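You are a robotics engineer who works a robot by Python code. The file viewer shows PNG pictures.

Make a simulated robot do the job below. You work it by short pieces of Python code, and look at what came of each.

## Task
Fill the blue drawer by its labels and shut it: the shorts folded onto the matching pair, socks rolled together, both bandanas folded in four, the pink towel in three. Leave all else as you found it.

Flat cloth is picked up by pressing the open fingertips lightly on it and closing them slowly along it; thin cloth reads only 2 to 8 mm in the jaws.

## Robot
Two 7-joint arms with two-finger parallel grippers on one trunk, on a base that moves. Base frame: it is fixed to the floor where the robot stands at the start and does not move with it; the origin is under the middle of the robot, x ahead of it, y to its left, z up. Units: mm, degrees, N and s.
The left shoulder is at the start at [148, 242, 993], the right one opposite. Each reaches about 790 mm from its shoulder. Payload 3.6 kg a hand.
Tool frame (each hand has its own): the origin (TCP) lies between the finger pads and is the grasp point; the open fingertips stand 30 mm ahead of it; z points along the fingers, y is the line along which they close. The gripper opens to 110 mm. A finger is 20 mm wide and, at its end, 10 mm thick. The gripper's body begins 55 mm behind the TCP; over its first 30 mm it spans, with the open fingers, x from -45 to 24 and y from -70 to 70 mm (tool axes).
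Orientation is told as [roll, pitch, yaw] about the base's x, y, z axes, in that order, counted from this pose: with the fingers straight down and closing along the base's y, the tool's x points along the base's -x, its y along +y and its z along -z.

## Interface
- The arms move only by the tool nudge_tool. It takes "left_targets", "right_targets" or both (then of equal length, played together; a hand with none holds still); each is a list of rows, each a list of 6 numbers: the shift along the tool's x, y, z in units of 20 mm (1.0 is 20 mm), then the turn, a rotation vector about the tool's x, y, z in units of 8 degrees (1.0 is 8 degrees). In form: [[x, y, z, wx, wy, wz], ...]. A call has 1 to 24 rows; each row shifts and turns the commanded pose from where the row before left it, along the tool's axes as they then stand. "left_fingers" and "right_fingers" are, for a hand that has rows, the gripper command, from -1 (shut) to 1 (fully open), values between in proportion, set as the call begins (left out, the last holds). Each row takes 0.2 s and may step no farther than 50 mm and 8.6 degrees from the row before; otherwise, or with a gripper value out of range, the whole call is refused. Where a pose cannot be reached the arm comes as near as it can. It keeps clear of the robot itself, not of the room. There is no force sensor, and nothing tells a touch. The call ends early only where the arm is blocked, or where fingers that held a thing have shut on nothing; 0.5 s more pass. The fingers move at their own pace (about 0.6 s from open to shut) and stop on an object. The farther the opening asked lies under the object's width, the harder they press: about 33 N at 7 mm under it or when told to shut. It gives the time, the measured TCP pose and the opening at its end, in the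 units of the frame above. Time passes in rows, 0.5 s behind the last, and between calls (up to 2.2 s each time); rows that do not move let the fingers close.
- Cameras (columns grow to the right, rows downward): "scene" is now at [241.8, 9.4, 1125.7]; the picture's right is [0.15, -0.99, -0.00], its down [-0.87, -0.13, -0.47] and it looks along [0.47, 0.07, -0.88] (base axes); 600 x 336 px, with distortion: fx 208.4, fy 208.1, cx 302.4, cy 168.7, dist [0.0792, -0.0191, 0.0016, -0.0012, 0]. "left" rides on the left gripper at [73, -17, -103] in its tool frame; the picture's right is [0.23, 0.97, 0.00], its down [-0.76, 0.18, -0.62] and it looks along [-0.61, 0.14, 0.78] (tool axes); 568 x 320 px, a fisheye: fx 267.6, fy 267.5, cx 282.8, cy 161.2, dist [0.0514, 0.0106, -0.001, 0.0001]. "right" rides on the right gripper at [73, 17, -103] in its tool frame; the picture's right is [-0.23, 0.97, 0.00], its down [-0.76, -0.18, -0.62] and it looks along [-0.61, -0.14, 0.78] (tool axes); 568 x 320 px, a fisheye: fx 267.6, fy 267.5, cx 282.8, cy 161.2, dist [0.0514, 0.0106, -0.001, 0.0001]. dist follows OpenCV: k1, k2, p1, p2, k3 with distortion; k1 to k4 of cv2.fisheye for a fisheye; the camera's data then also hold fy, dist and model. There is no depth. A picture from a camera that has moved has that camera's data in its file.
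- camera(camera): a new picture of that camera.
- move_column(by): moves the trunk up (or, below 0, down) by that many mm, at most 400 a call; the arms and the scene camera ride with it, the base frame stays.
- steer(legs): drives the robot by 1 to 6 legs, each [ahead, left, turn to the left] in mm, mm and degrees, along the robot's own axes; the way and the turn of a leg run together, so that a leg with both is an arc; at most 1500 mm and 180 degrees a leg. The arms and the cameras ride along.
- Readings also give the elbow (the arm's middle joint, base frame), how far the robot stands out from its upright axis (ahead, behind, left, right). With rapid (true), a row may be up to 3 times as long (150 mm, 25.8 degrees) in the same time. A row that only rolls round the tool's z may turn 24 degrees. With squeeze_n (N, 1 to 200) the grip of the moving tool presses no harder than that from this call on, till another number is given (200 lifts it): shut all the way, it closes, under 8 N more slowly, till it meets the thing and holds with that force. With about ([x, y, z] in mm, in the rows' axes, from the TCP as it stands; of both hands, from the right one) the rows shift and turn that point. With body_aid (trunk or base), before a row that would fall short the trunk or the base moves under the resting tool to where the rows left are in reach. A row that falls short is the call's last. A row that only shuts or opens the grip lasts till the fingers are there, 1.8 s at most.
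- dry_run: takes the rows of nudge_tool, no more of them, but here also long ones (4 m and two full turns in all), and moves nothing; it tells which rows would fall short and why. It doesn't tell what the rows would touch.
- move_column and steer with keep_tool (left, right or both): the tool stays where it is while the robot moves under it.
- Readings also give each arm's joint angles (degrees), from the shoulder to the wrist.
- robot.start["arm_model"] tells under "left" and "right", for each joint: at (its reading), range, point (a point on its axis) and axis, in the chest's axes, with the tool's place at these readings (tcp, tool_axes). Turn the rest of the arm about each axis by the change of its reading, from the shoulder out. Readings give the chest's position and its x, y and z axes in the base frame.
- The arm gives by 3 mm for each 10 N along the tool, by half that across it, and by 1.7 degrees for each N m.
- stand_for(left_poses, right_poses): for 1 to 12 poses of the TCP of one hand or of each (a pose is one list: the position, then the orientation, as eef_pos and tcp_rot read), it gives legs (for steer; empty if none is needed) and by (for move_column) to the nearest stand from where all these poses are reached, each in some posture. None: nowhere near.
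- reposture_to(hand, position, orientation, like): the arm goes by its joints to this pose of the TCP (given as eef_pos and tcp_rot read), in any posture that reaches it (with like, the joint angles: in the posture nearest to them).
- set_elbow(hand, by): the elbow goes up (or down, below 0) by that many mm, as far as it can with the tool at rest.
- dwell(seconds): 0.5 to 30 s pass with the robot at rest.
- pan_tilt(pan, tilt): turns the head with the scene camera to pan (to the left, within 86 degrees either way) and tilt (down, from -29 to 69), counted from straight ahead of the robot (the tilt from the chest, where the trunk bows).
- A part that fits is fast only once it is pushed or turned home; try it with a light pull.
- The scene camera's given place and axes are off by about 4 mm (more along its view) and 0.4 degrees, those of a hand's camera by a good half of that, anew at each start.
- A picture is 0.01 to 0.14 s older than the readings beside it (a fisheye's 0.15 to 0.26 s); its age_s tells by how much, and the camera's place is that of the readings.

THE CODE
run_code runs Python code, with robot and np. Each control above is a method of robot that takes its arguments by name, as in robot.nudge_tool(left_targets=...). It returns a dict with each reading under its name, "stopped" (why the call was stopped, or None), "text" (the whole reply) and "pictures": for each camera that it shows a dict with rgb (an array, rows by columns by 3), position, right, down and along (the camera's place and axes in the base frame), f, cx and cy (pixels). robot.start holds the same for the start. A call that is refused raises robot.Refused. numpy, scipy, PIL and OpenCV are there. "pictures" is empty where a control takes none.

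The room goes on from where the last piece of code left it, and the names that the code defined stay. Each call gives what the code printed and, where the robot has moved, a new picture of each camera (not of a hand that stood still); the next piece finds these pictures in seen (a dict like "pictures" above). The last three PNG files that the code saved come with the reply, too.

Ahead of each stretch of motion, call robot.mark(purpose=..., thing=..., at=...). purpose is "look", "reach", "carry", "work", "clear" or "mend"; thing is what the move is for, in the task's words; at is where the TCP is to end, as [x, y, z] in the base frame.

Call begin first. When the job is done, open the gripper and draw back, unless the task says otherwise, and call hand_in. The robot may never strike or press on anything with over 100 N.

Request:
begin()

```text
The code runs in /workdir/runs/start0.
time: 0.0
left_eef_pos: [468.7, 43.1, 964.2]
left_tcp_rot: [0.0, -0.3, 0.3]
left_opening: 110.2
left_joint angles: [138.4, 21.2, -90.5, 105.9, -100.1, 112.4, -131.3]
left_elbow: [416.0, 327.0, 1131.0]
right_eef_pos: [390.4, -268.0, 946.0]
right_tcp_rot: [0.0, -0.2, 0.4]
right_opening: 110.2
right_joint angles: [149.1, 68.5, -98.0, 135.7, -103.3, 122.8, -154.4]
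right_elbow: [261.9, -520.9, 1076.9]
trunk travel left (down, up): [-114.0, 649.0]
robot x, y, heading: [-5.3, 1.4, 0.1]
stands out: [530.0, 270.0, 380.0, 580.0]
chest position: [130.2, -0.2, 1000.0]
chest axes: [[0.9327, 0.0, -0.3607], [0.0, 1.0, 0.0001], [0.3607, -0.0001, 0.9327]]
head pan, tilt: [8.5, 61.9]
at 0 s; pictures: scene, right, left
```

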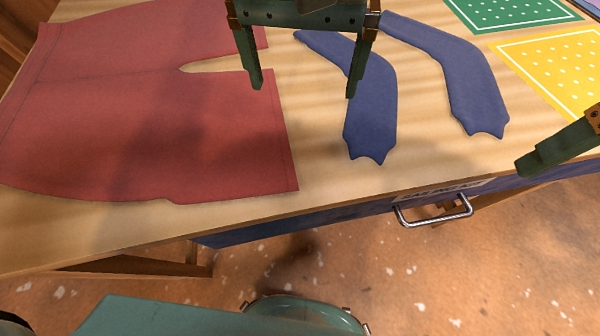

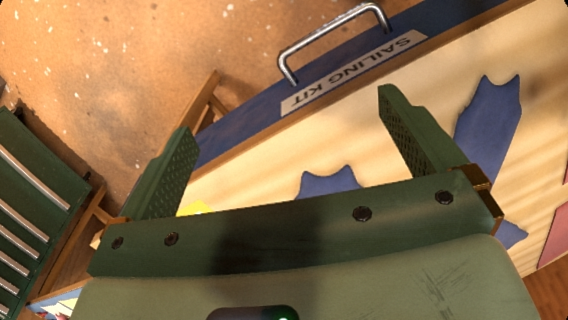

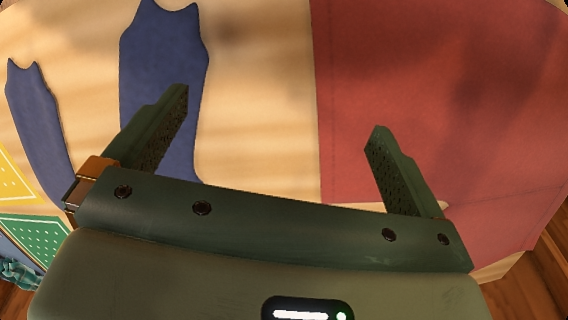

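```python
import json
s=robot.start
for k,v in s.items():
    if k not in('pictures','text'): print(k, v)
for k,p in s['pictures'].items():
    print(k,{a:(b if a!='rgb' else b.shape) for a,b in p.items()})
print([m for m in dir(robot) if not m.startswith('_')])
import os; print(os.getcwd(), os.listdir('.'))
```

```text
stopped None
time 0.0
left_eef_pos [468.7, 43.1, 964.2]
left_tcp_rot [0.0, -0.3, 0.3]
left_opening 110.2
left_joint angles [138.4, 21.2, -90.5, 105.9, -100.1, 112.4, -131.3]
left_elbow [416.0, 327.0, 1131.0]
right_eef_pos [390.4, -268.0, 946.0]
right_tcp_rot [0.0, -0.2, 0.4]
right_opening 110.2
right_joint angles [149.1, 68.5, -98.0, 135.7, -103.3, 122.8, -154.4]
right_elbow [261.9, -520.9, 1076.9]
trunk travel left (down, up) [-114.0, 649.0]
robot x, y, heading [-5.3, 1.4, 0.1]
stands out [530.0, 270.0, 380.0, 580.0]
chest position [130.2, -0.2, 1000.0]
chest axes [[0.9327, 0.0, -0.3607], [0.0, 1.0, 0.0001], [0.3607, -0.0001, 0.9327]]
head pan, tilt [8.5, 61.9]
arm_model {'left': {'at': [138.36, 21.15, -90.45, 105.89, -100.09, 112.35, -131.31], 'range': [[-66.0, 170.0], [-23.0, 147.0], [-147.0, 147.0], [2.0, 144.0], [-164.0, 164.0], [-164.0, 164.0], [-172.0, 172.0]], 'point': [[19.2, 173.8, 0.1], [19.2, 241.8, 0.1], [77.2, 275.6, 65.3], [219.6, 327.2, 225.4], [245.0, 238.1, 252.9], [258.1, 43.1, 265.4], [278.3, 43.1, 214.2]], 'axis': [[0.0, -1.0, 0.0001], [-0.7478, 0.0001, 0.6639], [-0.6192, -0.3609, -0.6974], [0.7459, 0.0073, -0.666], [-0.0666, 0.9957, -0.0637], [0.4185, 0.5752, 0.7028], [-0.3669, -0.0002, 0.9303]], 'slides': [False, False, False, False, False, False, False], 'tcp': [327.8, 43.2, 88.6], 'tool_axes': [[-0.9303, -0.0057, -0.3669], [-0.0054, 1.0, -0.0019], [0.3669, 0.0002, -0.9303]]}, 'right': {'at': [149.11, 68.46, -98.05, 135.67, -103.35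, 122.83, -154.36], 'range': [[-66.0, 170.0], [-23.0, 147.0], [-147.0, 147.0], [2.0, 144.0], [-164.0, 164.0], [-164.0, 164.0], [-172.0, 172.0]], 'point': [[19.2, -173.6, 0.1], [19.2, -241.6, 0.1], [36.8, -328.7, 29.6], [95.2, -521.2, 119.4], [137.2, -447.8, 166.4], [191.9, -267.8, 220.6], [211.9, -267.8, 169.4]], 'axis': [[0.0, -1.0, 0.0001], [0.8585, -0.0001, -0.5128], [0.1882, -0.9302, 0.3153], [-0.7833, 0.0515, 0.6195], [0.2794, 0.9194, 0.2769], [-0.1715, 0.7781, -0.6043], [0.3641, -0.0002, -0.9314]], 'slides': [False, False, False, False, False, False, False], 'tcp': [261.0, -267.8, 43.6], 'tool_axes': [[-0.9313, -0.0064, -0.3641], [-0.0059, 1.0, -0.0025], [0.3641, -0.0002, -0.9314]]}}
scene {'position': array([ 241.8,    9.4, 1125.7]), 'right': array([ 1.481e-01, -9.890e-01, -2.000e-04]), 'down': array([-0.8726, -0.1305, -0.4706]), 'along': array([ 0.4654,  0.0699, -0.8823]), 'f': 208.4, 'cx': 302.4, 'cy': 168.7, 'fy': 208.1, 'dist': array([ 0.0792, -0.0191,  0.0016, -0.0012,  0.    ]), 'model': 'radial', 'age_s': 0.034, 'rgb': (336, 600, 3)}
right {'position': array([ 316.1, -252. , 1048.5]), 'right': array([0.221 , 0.9753, 0.    ]), 'down': array([ 0.7614, -0.1725,  0.6249]), 'along': array([ 0.6095, -0.1381, -0.7806]), 'f': 267.6, 'cx': 282.8, 'cy': 161.2, 'fy': 267.5, 'dist': array([ 0.0514,  0.0106, -0.001 ,  0.0001]), 'model': 'fisheye', 'age_s': 0.219, 'rgb': (320, 568, 3)}
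left {'position': array([ 394.5,   24.7, 1065.7]), 'right': array([-0.2326,  0.9725, -0.0013]), 'down': array([0.7574, 0.1819, 0.627 ]), 'along': array([ 0.6101,  0.1449, -0.7789]), 'f': 267.6, 'cx': 282.8, 'cy': 161.2, 'fy': 267.5, 'dist': array([ 0.0514,  0.0106, -0.001 ,  0.0001]), 'model': 'fisheye', 'age_s': 0.177, 'rgb': (320, 568, 3)}
['Refused', 'start']
/workdir/runs/start0 ['now.json', '.link', '.new', '.mark', '.shown', 'printed.txt', 'pics']
at 0 s; pictures: none, as the robot has not moved
```

```python
import cv2, numpy as np, pickle
from PIL import Image
from scipy.spatial.transform import Rotation as Rot
np.set_printoptions(precision=1, suppress=True, linewidth=160)
PICS={}
def keep(name,p):
    PICS[name]=p
    return p
def save(p,name,scale=2,crop=None):
    im=p['rgb'] if isinstance(p,dict) else p
    if crop: im=im[crop[1]:crop[3],crop[0]:crop[2]]
    im=cv2.resize(np.ascontiguousarray(im),None,fx=scale,fy=scale,interpolation=cv2.INTER_CUBIC)
    Image.fromarray(im).save(name)
def Kmat(p): return np.array([[p['f'],0,p['cx']],[0,p.get('fy',p['f']),p['cy']],[0,0,1.]])
def Rcam(p):
    M=np.stack([p['right'],p['down'],p['along']],1).astype(float)
    u,_,vt=np.linalg.svd(M); return u@vt
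def rays(p,uv):
    uv=np.array(uv,float).reshape(-1,1,2)
    if p['model']=='fisheye':
        n=cv2.fisheye.undistortPoints(uv,Kmat(p),np.array(p['dist'],float).reshape(4,1))
    else:
        n=cv2.undistortPointsIter(uv,Kmat(p),np.array(p['dist'],float),None,None,(3,100,1e-9))
    n=n.reshape(-1,2); d=np.c_[n,np.ones(len(n))]@Rcam(p).T
    return d/np.linalg.norm(d,axis=1,keepdims=True)
def onz(p,uv,z):
    d=rays(p,uv); o=np.array(p['position'],float)
    t=(z-o[2])/d[:,2]
    return o+d*t[:,None]
def proj(p,P):
    P=np.array(P,float).reshape(-1,3); c=(P-np.array(p['position']))@Rcam(p)
    if p['model']=='fisheye':
        r=np.hypot(c[:,0],c[:,1]); th=np.arctan2(r,c[:,2]); k=p['dist']
        td=th*(1+k[0]*th**2+k[1]*th**4+k[2]*th**6+k[3]*th**8)
        s=td/np.maximum(r,1e-9)
        uv=np.c_[c[:,0]*s*p['f']+p['cx'],c[:,1]*s*p['fy']+p['cy']]
        uv[th>1.5]=-1e4
        return uv
    z=np.maximum(c[:,2],1e-6); x=c[:,0]/z; y=c[:,1]/z; k=p['dist']; r2=x*x+y*y
    rad=1+k[0]*r2+k[1]*r2**2+k[4]*r2**3
    xd=x*rad+2*k[2]*x*y+k[3]*(r2+2*x*x); yd=y*rad+k[2]*(r2+2*y*y)+2*k[3]*x*y
    uv=np.c_[xd*p['f']+p['cx'],yd*p['fy']+p['cy']]
    uv[(c[:,2]<=0)|(r2>3.3)]=-1e4
    return uv
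def tri(obs):
    A=np.zeros((3,3));b=np.zeros(3);L=[]
    for p,uv in obs:
        d=rays(p,[uv])[0];o=np.array(p['position'],float);M=np.eye(3)-np.outer(d,d);A+=M;b+=M@o;L.append((M,o))
    X=np.linalg.solve(A,b)
    return X,[round(float(np.linalg.norm(M@(X-o))),1) for M,o in L]
for k,p in robot.start['pictures'].items(): keep('s0_'+k,p)
robot.mark(purpose='look',thing='the table with the clothes and the blue drawer',at=[390,-268,946])
r=robot.pan_tilt(pan=-35,tilt=35)
print(r['text'])
keep('a1',r['pictures']['scene']); save(PICS['a1'],'a1.png')
```

```text
time: 1.5
left_eef_pos: [468.3, 42.8, 964.6]
left_tcp_rot: [0.0, -0.3, 0.3]
left_opening: 110.2
left_joint angles: [138.4, 21.1, -90.4, 105.8, -100.0, 112.4, -131.3]
left_elbow: [416.0, 327.0, 1131.0]
right_eef_pos: [390.0, -268.2, 946.4]
right_tcp_rot: [0.0, -0.1, 0.4]
right_opening: 110.2
right_joint angles: [149.2, 68.5, -98.0, 135.7, -103.3, 123.0, -154.5]
right_elbow: [261.9, -520.9, 1076.9]
trunk travel left (down, up): [-114.0, 649.0]
robot x, y, heading: [-5.3, 1.4, 0.1]
stands out: [530.0, 270.0, 380.0, 580.0]
chest position: [130.2, -0.2, 1000.0]
chest axes: [[0.9327, 0.0, -0.3607], [0.0, 1.0, 0.0001], [0.3607, -0.0001, 0.9327]]
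head pan, tilt: [-34.9, 34.9]
Traceback (most recent call last):
  File "code2", line 56, in <module>
    keep('a1',r['pictures']['scene']); save(PICS['a1'],'a1.png')
              ~~~~~~~~~~~~~^^^^^^^^^
KeyError: 'scene'
at 2 s; pictures: scene
```

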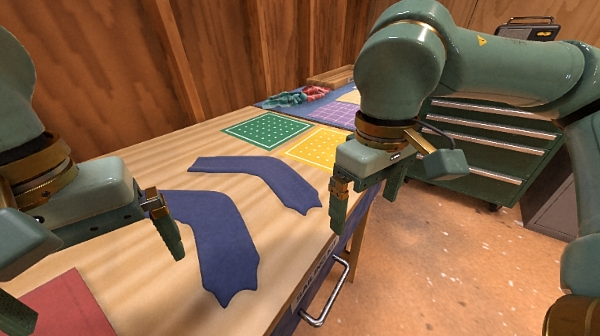

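```python
keep('a1',seen['scene']); 
print({a:(b if a!='rgb' else b.shape) for a,b in PICS['a1'].items()})
save(PICS['s0_scene'],'s0.png',3); save(PICS['s0_left'],'s0l.png',3); save(PICS['a1'],'a1.png',3)
```

```text
{'position': array([ 250.6,  -51.2, 1162.7]), 'right': array([-0.6, -0.8,  0. ]), 'down': array([-0.5,  0.3, -0.8]), 'along': array([ 0.7, -0.5, -0.6]), 'f': 208.4, 'cx': 302.4, 'cy': 168.7, 'fy': 208.1, 'dist': array([ 0.1, -0. ,  0. , -0. ,  0. ]), 'model': 'radial', 'age_s': 0.042, 'rgb': (336, 600, 3)}
at 2 s; pictures: s0.png, s0l.png, a1.png
```

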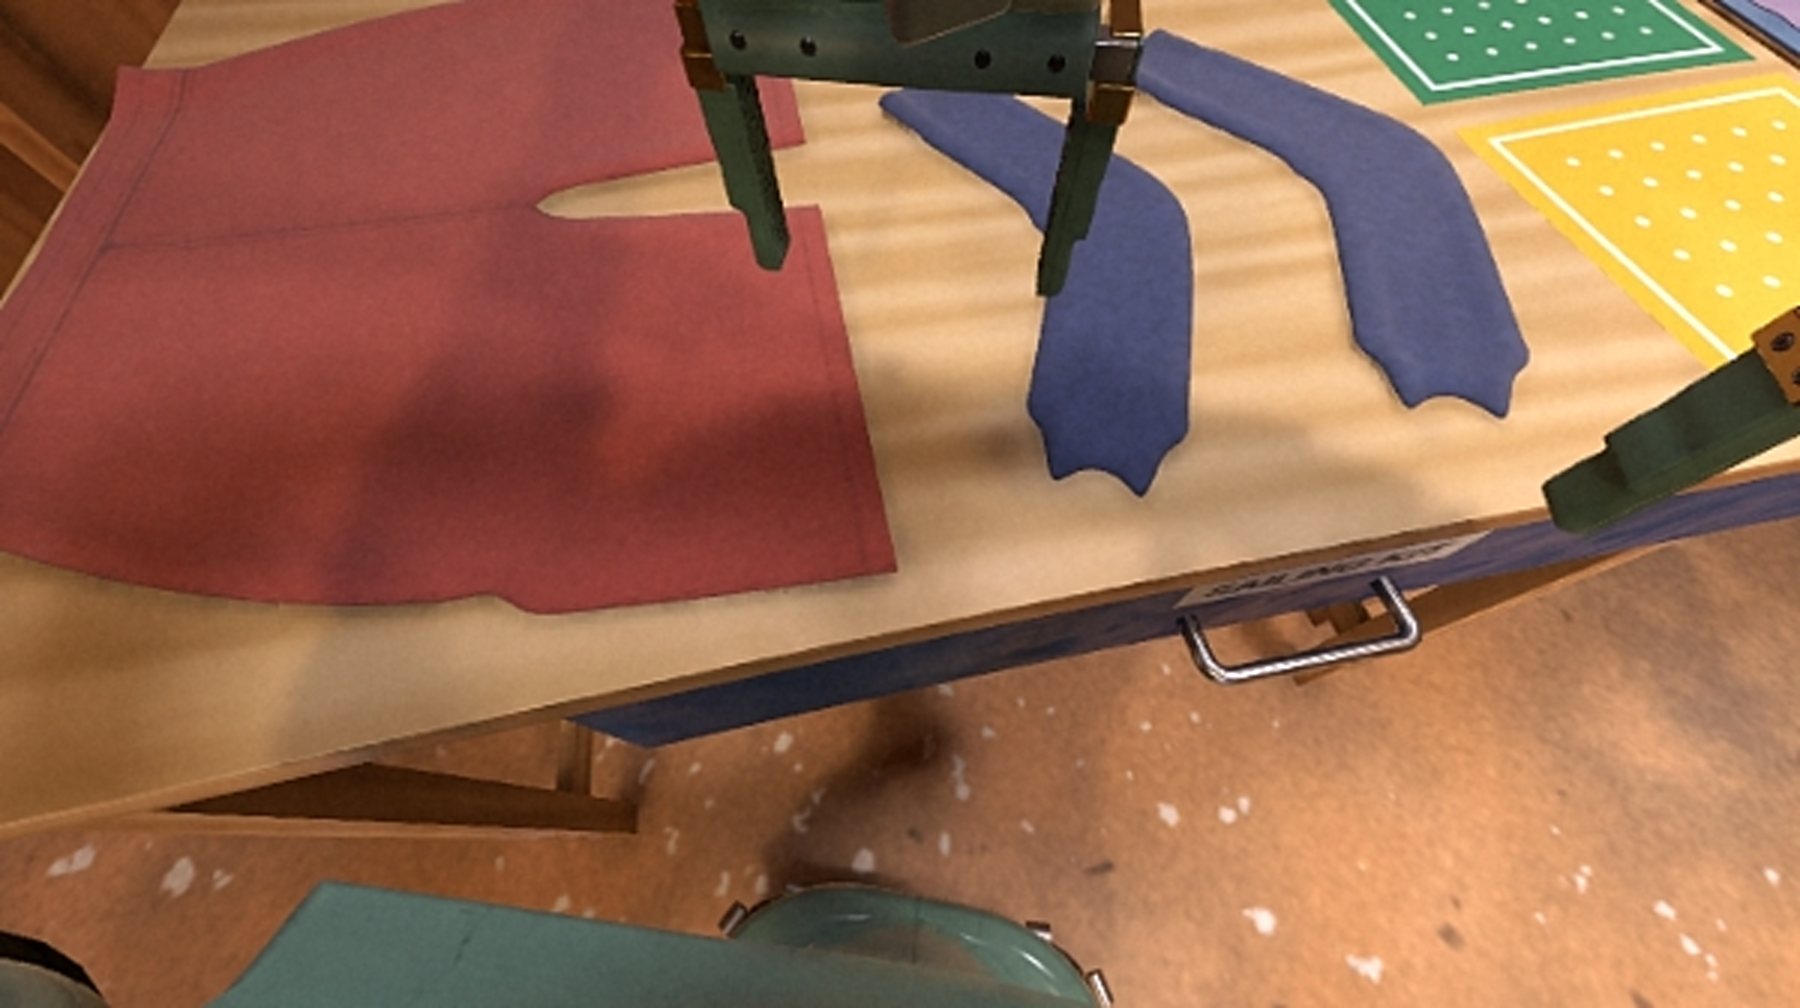

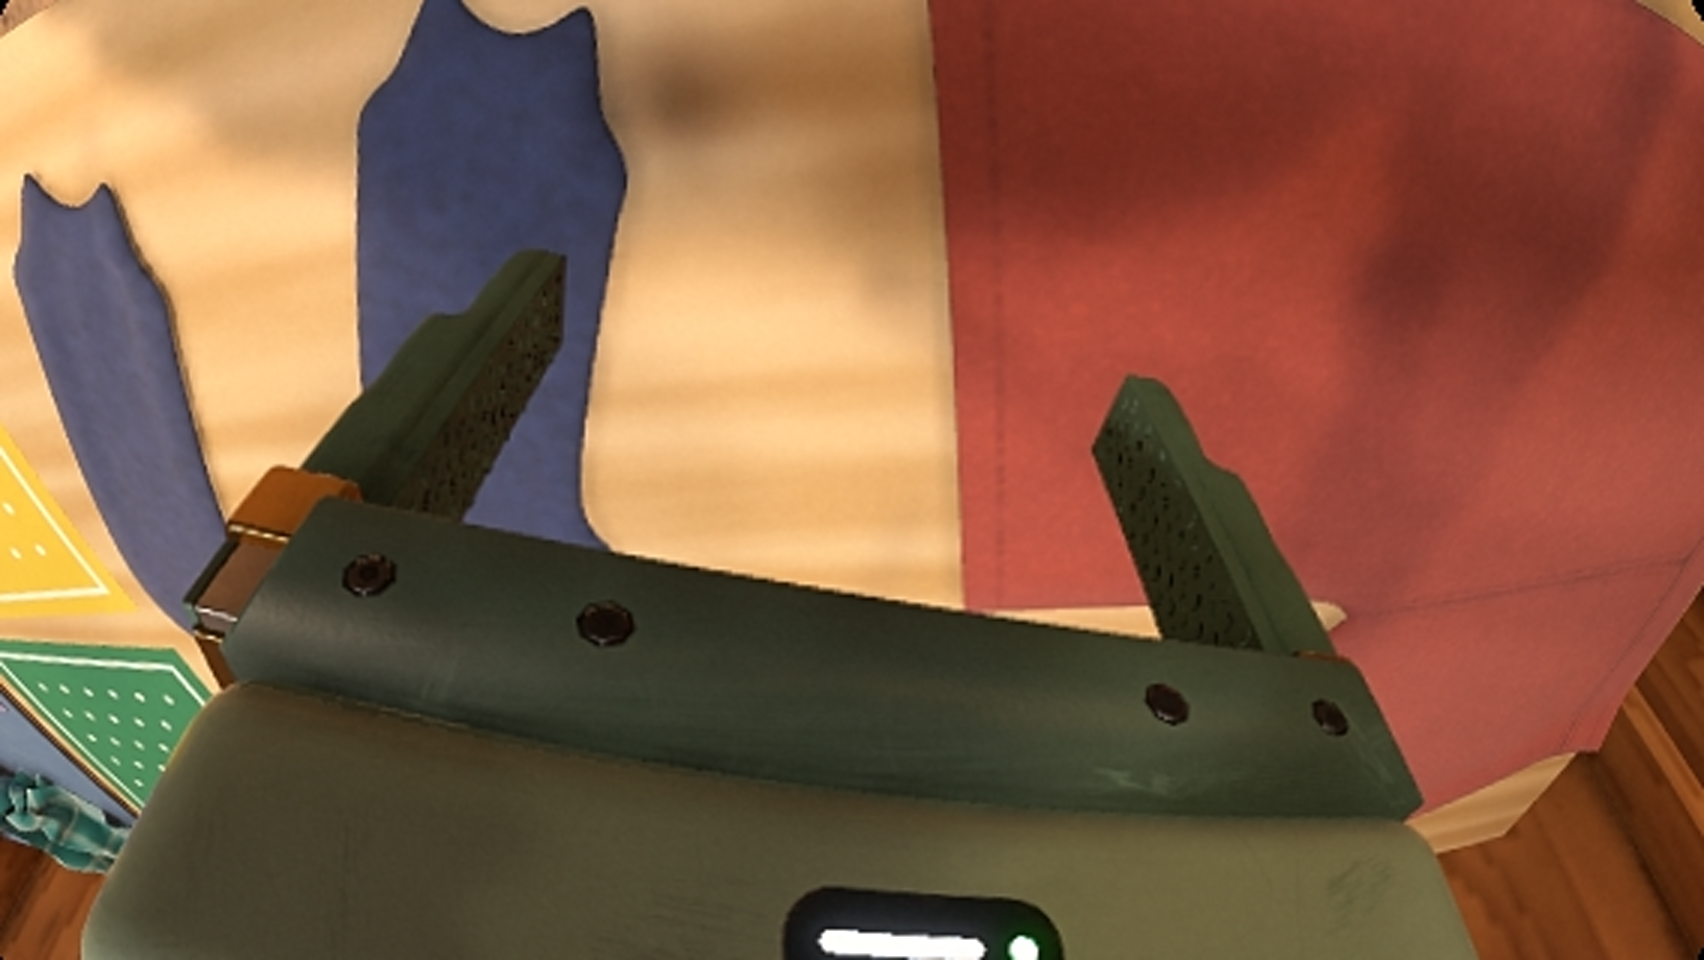

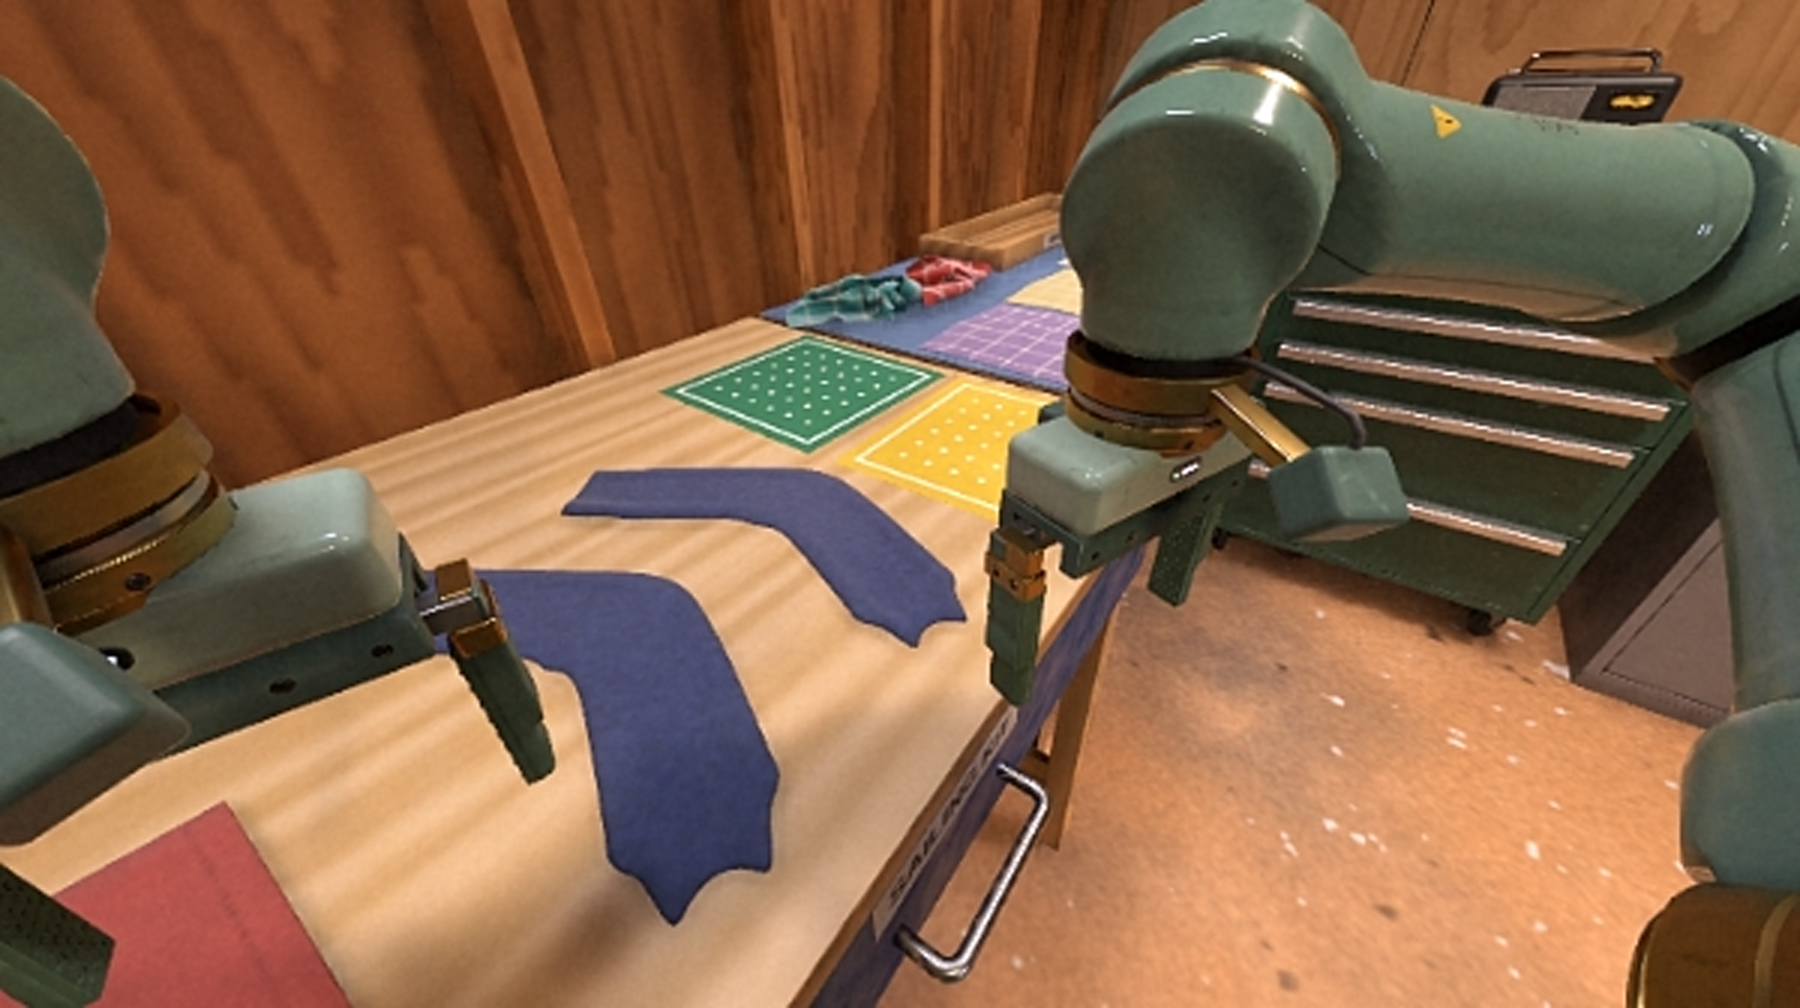

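```python
np.set_printoptions(precision=3, suppress=True, linewidth=160)
def U(x,y,s=3,o=(0,0)): return ((x+.5)/s-.5+o[0],(y+.5)/s-.5+o[1])
S0,SL,SR,A1=PICS['s0_scene'],PICS['s0_left'],PICS['s0_right'],PICS['a1']
print(tri([(S0,U(1142,496)),(A1,U(770,871))]))
print(tri([(S0,U(1055,479)),(SL,U(586,8)),(A1,U(674,924))]))
print(tri([(S0,U(1505,417)),(SL,U(27,174)),(A1,U(966,620))]))
print(tri([(S0,U(1411,407)),(SL,U(105,183)),(A1,U(915,647))]))
print(tri([(S0,U(819,206)),(SL,U(966,610)),(A1,U(224,801))]))
print(tri([(S0,U(1457,130)),(SL,U(135,610)),(A1,U(838,463))]))
print(tri([(S0,U(1424,105)),(SL,U(177,648)),(A1,U(811,454))]))
print('handle',tri([(S0,U(1186,622)),(A1,U(903,935)),(SR,(387,31))]),tri([(S0,U(1380,583)),(A1,U(1003,770)),(SR,(295,83))]))
save(SR,'s0r.png',3)
```

```text
(array([410.641, -83.646, 849.618]), [0.4, 0.4])
(array([428.544, -42.767, 827.285]), [1.7, 1.9, 3.0])
(array([ 501.858, -280.284,  828.679]), [3.7, 1.8, 3.7])
(array([ 502.214, -233.754,  829.013]), [3.4, 2.1, 4.0])
(array([643.651, 137.861, 817.795]), [2.0, 3.4, 3.0])
(array([ 760.822, -313.862,  829.974]), [3.1, 4.6, 7.4])
(array([ 802.426, -304.094,  823.132]), [3.3, 3.6, 6.3])
handle (array([ 393.173, -145.888,  735.303]), [1.2, 2.7, 3.7]) (array([ 436.996, -264.958,  738.419]), [0.9, 4.0, 4.2])
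at 2 s; pictures: s0r.png
```

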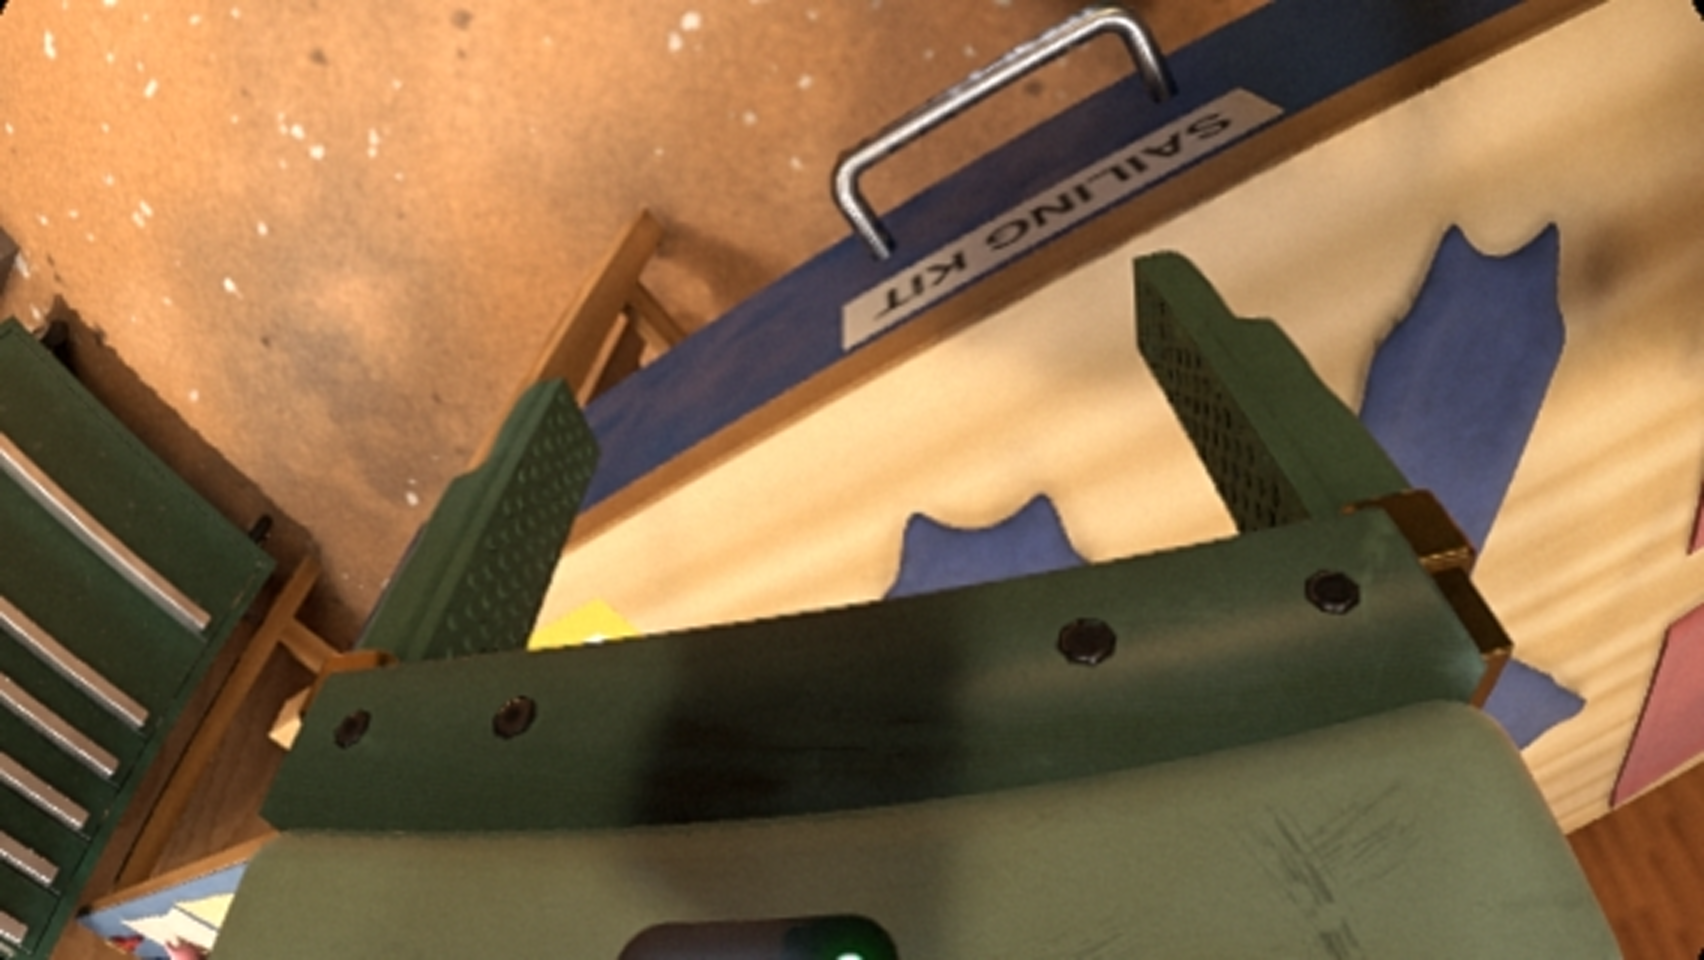

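```python
TH=np.radians(20.3)
def setT(th):
    global TH,EX,EY,RT
    TH=th; EX=np.array([np.cos(TH),np.sin(TH),0]); EY=np.array([-np.sin(TH),np.cos(TH),0]); RT=np.stack([EX,EY,[0,0,1]],1)
setT(TH)
def toT(P): return np.array(P,float)@RT
def toB(P): return np.array(P,float)@RT.T
def ortho(p,z,ur,vr,res=1.0,grid=100,name=None):
    # table frame u (into the table) is up, v (left) is left
    us=np.arange(ur[1],ur[0],-res); vs=np.arange(vr[1],vr[0],-res)
    Vv,Uu=np.meshgrid(vs,us)
    P=toB(np.c_[Uu.ravel(),Vv.ravel(),np.full(Uu.size,z)])
    uv=proj(p,P).astype(np.float32)
    im=cv2.remap(np.ascontiguousarray(p['rgb']),uv[:,0].reshape(Uu.shape),uv[:,1].reshape(Uu.shape),cv2.INTER_CUBIC)
    if grid:
        ov=im.copy()
        for u in np.arange(np.ceil(ur[0]/grid)*grid,ur[1],grid):
            y=int(round((ur[1]-u)/res)); cv2.line(ov,(0,y),(im.shape[1],y),(255,255,255),1)
        for v in np.arange(np.ceil(vr[0]/grid)*grid,vr[1],grid):
            x=int(round((vr[1]-v)/res)); cv2.line(ov,(x,0),(x,im.shape[0]),(255,255,255),1)
        im=cv2.addWeighted(im,.7,ov,.3,0)
        for u in np.arange(np.ceil(ur[0]/grid)*grid,ur[1],grid):
            y=int(round((ur[1]-u)/res)); cv2.putText(im,str(int(u)),(2,y-2),0,.45,(0,255,255),1,cv2.LINE_AA)
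        for v in np.arange(np.ceil(vr[0]/grid)*grid,vr[1],grid):
            x=int(round((vr[1]-v)/res)); cv2.putText(im,str(int(v)),(x+2,12),0,.45,(0,255,255),1,cv2.LINE_AA)
    if name: Image.fromarray(im).save(name)
    return im
ortho(S0,820,(200,1100),(-1000,600),1.0,name='o1.png');ortho(A1,820,(200,1200),(-2200,100),1.5,name='o2.png');
```

```text
at 2 s; pictures: o1.png, o2.png
```

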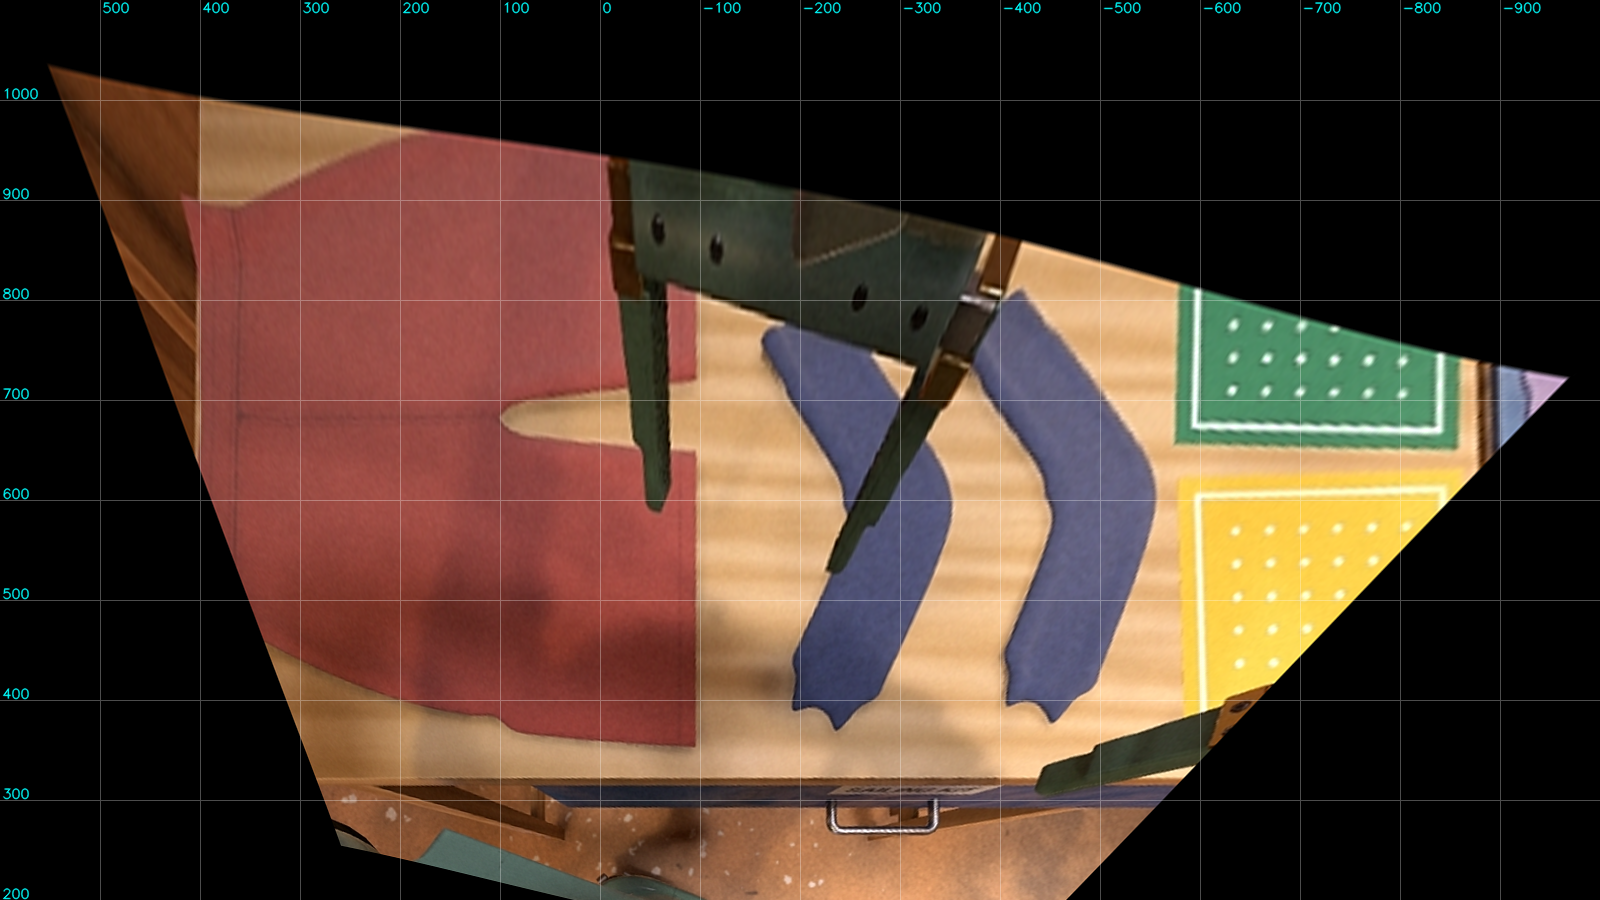

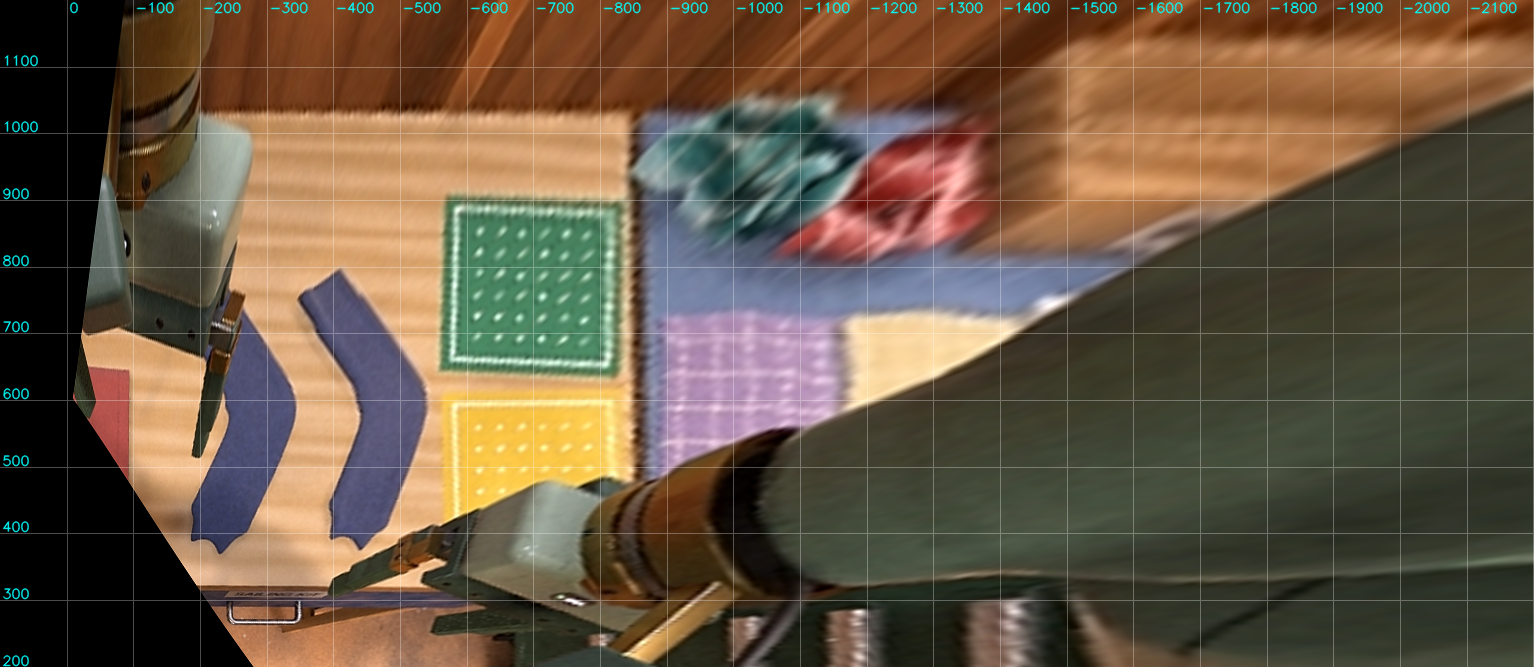

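```python
robot.mark(purpose='look',thing='the floor to the right and behind, for room to open the drawer',at=[390,-268,946])
r=robot.pan_tilt(pan=-86,tilt=45)
p=keep('a2',robot.camera(camera='scene')['pictures']['scene']); save(p,'a2.png',2)
```

```text
at 3 s; pictures: scene, a2.png
```

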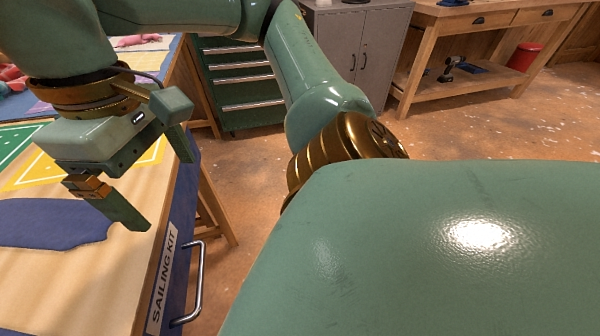

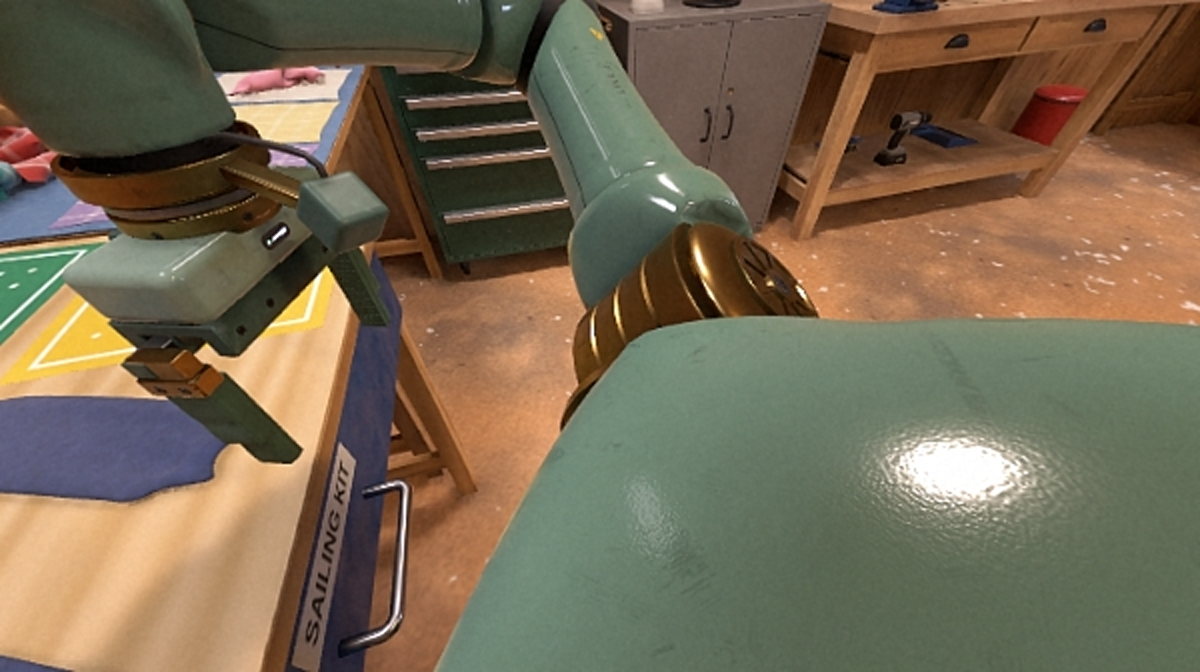

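```python
R0=np.diag([-1.,1,-1])
def rpy2R(rpy): return Rot.from_euler('xyz',rpy,degrees=True).as_matrix()@R0
def R2rpy(R): return Rot.from_matrix(R@R0.T).as_euler('xyz',degrees=True)
ST={}
CMD={}
def upd(r,sync=()):
    for k,v in r.items():
        if k not in('pictures','text'): ST[k]=v
    for h in sync: CMD[h]=meas(h)
    return r
def meas(h): return (np.array(ST[h+'_eef_pos'],float),rpy2R(ST[h+'_tcp_rot']))
upd(r,('left','right'))
def baseT():
    x,y,h=ST['robot x, y, heading']; t=toT([x,y,0]); return np.array([t[0],t[1],h-np.degrees(TH)])
def show():
    print('t',ST['time'],'stopped',ST.get('stopped'),'baseT',baseT().round(1),'chestT',toT(ST['chest position']).round(0),'bow',round(float(np.degrees(np.arcsin(-ST['chest axes'][0][2]))),1),'trunk',ST['trunk travel left (down, up)'],'out',ST['stands out'])
    for h in('left','right'):
        p,R=meas(h); RTt=RT.T@R
        print(' ',h,'T',toT(p).round(1),'cmd-meas',toT(CMD[h][0]-p).round(1),'z',RTt[:,2].round(2),'y',RTt[:,1].round(2),'open',ST[h+'_opening'],'elb',toT(ST[h+'_elbow']).round(0),'q',np.round(ST[h+'_joint angles']))
def legto(u,v,hd=0):
    x,y,h=ST['robot x, y, heading']; tgt=toB([u,v,0])[:2]; d=tgt-np.array([x,y]); hr=np.radians(h)
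    d=np.array([[np.cos(hr),np.sin(hr)],[-np.sin(hr),np.cos(hr)]])@d
    th=np.radians((hd+np.degrees(TH)-h+180)%360-180)
    if abs(th)>1e-4:
        V=np.array([[np.sin(th),-(1-np.cos(th))],[1-np.cos(th),np.sin(th)]])/th; d=np.linalg.solve(V,d)
    return [float(d[0]),float(d[1]),float(np.degrees(th))]
def snap(name,cam='scene'):
    r=robot.camera(camera=cam); return keep(name,r['pictures'][cam])
leg=legto(-350,-220,0); print(leg)
robot.mark(purpose='reach',thing='the blue drawer',at=[200,-430,946])
r=upd(robot.steer(legs=[leg]),('left','right')); show()
r=upd(robot.pan_tilt(pan=-8,tilt=38))
p=snap('b1'); save(p,'b1.png',3)
```

```text
[-302.5918062472411, -281.74235604476223, 20.19999999999999]
t 6.4 stopped None baseT [-351.  -225.3   -0.6] chestT [-219. -224. 1000.] bow 21.1 trunk [-114.0, 649.0] out [530.0, 300.0, 380.0, 580.0]
  left T [ 119.3 -184.1  964.2] cmd-meas [0. 0. 0.] z [ 0.01 -0.   -1.  ] y [0. 1. 0.] open 110.2 elb [  69.  100. 1131.] q [ 138.   21.  -90.  106. -100.  112. -131.]
  right T [  37.9 -494.7  945.9] cmd-meas [0. 0. 0.] z [ 0. -0. -1.] y [0. 1. 0.] open 110.2 elb [ -92. -746. 1077.] q [ 149.   68.  -98.  136. -103.  123. -154.]
at 8 s; pictures: scene, right, left, b1.png
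```

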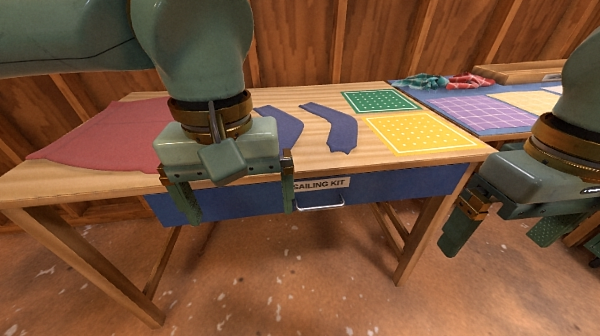

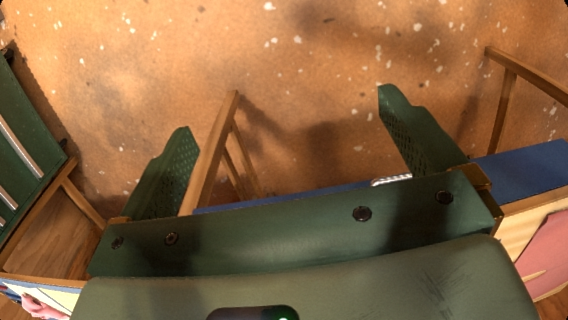

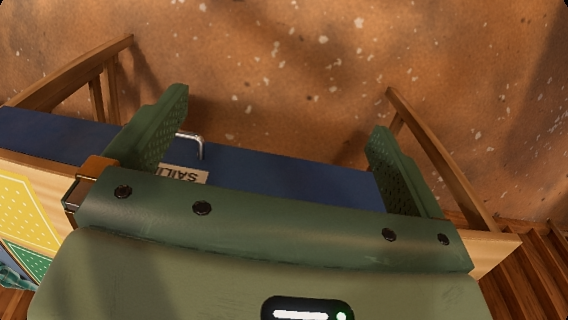

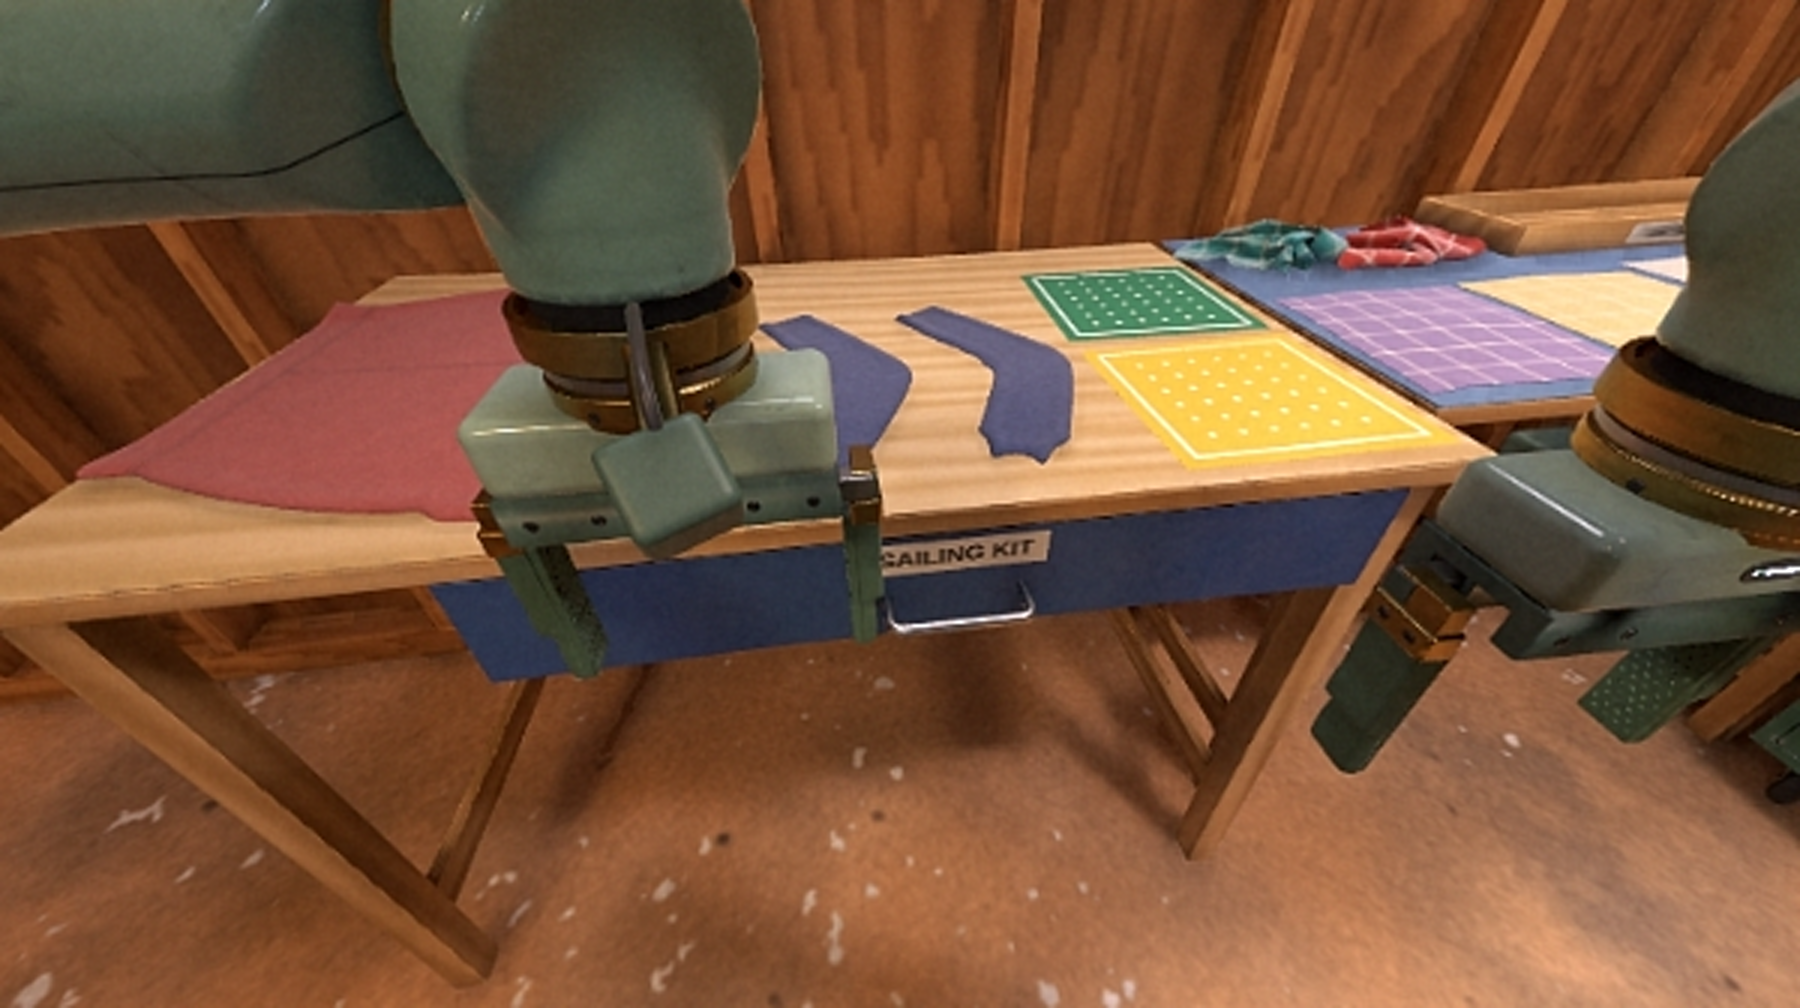

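```python
from scipy.spatial.transform import Slerp
from scipy.interpolate import PchipInterpolator
B1=PICS['b1']; keep('b1_l',seen['left']); keep('b1_r',seen['right'])
def triT(obs):
    X,e=tri(obs); return toT(X).round(1),e
print('yellow far-left',triT([(S0,U(1457,130)),(B1,U(1085,353))]),triT([(A1,U(838,463)),(B1,U(1085,353))]))
print('green near-left',triT([(S0,U(1424,105)),(B1,U(1069,343))]),triT([(A1,U(811,454)),(B1,U(1069,343))]))
print('handle R',triT([(S0,U(1380,583)),(B1,U(1022,585)),(SR,(295,83))]))
print('bar corner L',triT([(S0,U(1222,676)),(B1,U(899,628)),(SR,U(1112,16))]),'R',triT([(S0,U(1410,637)),(B1,U(1029,614)),(SR,U(846,178))]))
print('drawer left top',triT([(S0,U(563,720)),(B1,U(428,586))]),'bottom',triT([(S0,U(645,747)),(B1,U(492,682))]))
def ori(yaw=0,pitch=0,roll=0,spin=0):
    return Rot.from_euler('xyz',[roll,pitch,yaw],degrees=True).as_matrix()@R0@Rot.from_euler('z',spin,degrees=True).as_matrix()
def curT(h): return toT(CMD[h][0]),RT.T@CMD[h][1]
def measT(h):
    p,R=meas(h); return toT(p),RT.T@R
def ang(Ra,Rb): return np.degrees(Rot.from_matrix(Ra.T@Rb).magnitude())
def plan(paths,step=40,astep=8,n=None,ease=True,smooth=True):
    """paths: {hand:[(posT,R_T or None),...]}; same number of waypoints per hand -> {hand:[poses]}"""
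    W={}
    for h,w in paths.items():
        L=[curT(h)]
        for p,R in w: L.append((L[-1][0] if p is None else np.array(p,float),L[-1][1] if R is None else R))
        W[h]=L
    m=len(next(iter(W.values())))
    assert all(len(L)==m for L in W.values())
    d=[max(1e-3,max(max(np.linalg.norm(L[i+1][0]-L[i][0])/step,ang(L[i][1],L[i+1][1])/astep) for L in W.values())) for i in range(m-1)]
    s=np.r_[0,np.cumsum(d)]
    F={}
    for h,L in W.items():
        P=np.array([a for a,b in L])
        f=PchipInterpolator(s,P) if (smooth and m>2) else (lambda t,P=P: np.stack([np.interp(t,s,P[:,k]) for k in range(3)],-1))
        F[h]=(f,Slerp(s,Rot.from_matrix([b for a,b in L])))
    N=n or max(1,int(np.ceil(s[-1]-1e-6))+(1 if ease and s[-1]>2 else 0))
    while True:
        w=np.ones(N)
        if ease and N>=4: w[0]=w[-1]=.5
        t=np.minimum(np.cumsum(w)/w.sum()*s[-1],s[-1])
        out={h:list(zip(f(t),sl(t).as_matrix())) for h,(f,sl) in F.items()}
        ok=True
        for h,o in out.items():
            q=[W[h][0]]+o
            if any(np.linalg.norm(q[i+1][0]-q[i][0])>49 or ang(q[i][1],q[i+1][1])>8.5 for i in range(N)): ok=False
        if ok: return out
        N+=1
def torows(h,poses,start=None):
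    p,R=start or curT(h); rows=[]
    for q,S in poses:
        rows.append([float(x) for x in np.r_[R.T@(q-p)/20,Rot.from_matrix(R.T@S).as_rotvec(degrees=True)/8]]); p,R=q,S
    return rows
def fing(mm): return float(np.clip(mm/55.-1,-1,1))
def run(pl,fingers=None,quiet=False,**kw):
    N=len(next(iter(pl.values()))); k=int(np.ceil(N/24)); cuts=np.linspace(0,N,k+1).round().astype(int)
    for a,b in zip(cuts[:-1],cuts[1:]):
        args={h+'_targets':torows(h,o[a:b]) for h,o in pl.items()}
        if fingers and a==0:
            for h,mm in fingers.items(): args[h+'_fingers']=fing(mm)
        r=upd(robot.nudge_tool(**args,**kw))
        for h,o in pl.items(): CMD[h]=(toB(o[b-1][0]),RT@o[b-1][1])
        if r['stopped']:
            print('STOPPED',r['text'][:900])
            for h in pl: CMD[h]=meas(h)
            break
    if not quiet: show()
    global LAST; LAST=r
    return r
def go(paths,fingers=None,quiet=False,kw={},**pk): return run(plan(paths,**pk),fingers,quiet,**kw)
def dry(paths,**pk):
    pl=plan(paths,**pk); N=len(next(iter(pl.values())))
    idx=np.unique(np.linspace(0,N-1,min(N,24)).round().astype(int))
    r=robot.dry_run(**{h+'_targets':torows(h,[o[i] for i in idx]) for h,o in pl.items()}); print('rows',N,r['text']); return r
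def mark(purpose,thing,atT): robot.mark(purpose=purpose,thing=thing,at=[float(x) for x in toB(atT)])
for sp in(90,-90):
    Rh=ori(0,-55,0,sp)
    dry({'right':[((200,-337,800),Rh),((268,-337,745),Rh),((-100,-337,745),Rh)]})
```

```text
yellow far-left (array([ 607.6, -562. ,  829.3]), [1.7, 1.7]) (array([ 597.6, -555.5,  829.5]), [3.1, 3.1])
green near-left (array([ 636.5, -551.7,  831.5]), [2.4, 2.4]) (array([ 627.3, -546.7,  832.2]), [1.1, 1.1])
handle R (array([ 320.4, -405.1,  732.6]), [1.9, 2.7, 4.4])
bar corner L (array([ 282.6, -281.1,  734.3]), [1.1, 3.0, 3.5]) R (array([ 284.9, -401.8,  732.3]), [2.4, 2.7, 4.6])
drawer left top (array([318.5,  74.6, 804.7]), [1.2, 1.2]) bottom (array([324.5,  80.4, 678.1]), [2.6, 2.6])
rows 45 right hand would fall short: row 5, 6, 7, 8, 9, 10, 11, 12, 13, 14, 15, 16, 17, 18, 19, 20, 21, 22, 23, 24 (row 5: joint 4 at its end (1 is at the shoulder); short by 17.0 mm and 6.0 degrees; the last pose is in reach with the trunk moved by 200.0 mm; with body_aid the robot looks for a place from which the rows are in reach)
rows 45 right hand would fall short: row 13, 14, 15, 16, 17, 18, 19, 20, 21, 22, 23, 24 (row 13: joint 3, 5 at its end (1 is at the shoulder); short by 14.0 mm and 4.0 degrees; the last pose is in reach with the trunk moved by 200.0 mm; with body_aid the robot looks for a place from which the rows are in reach)
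at 8 s; pictures: scene
```

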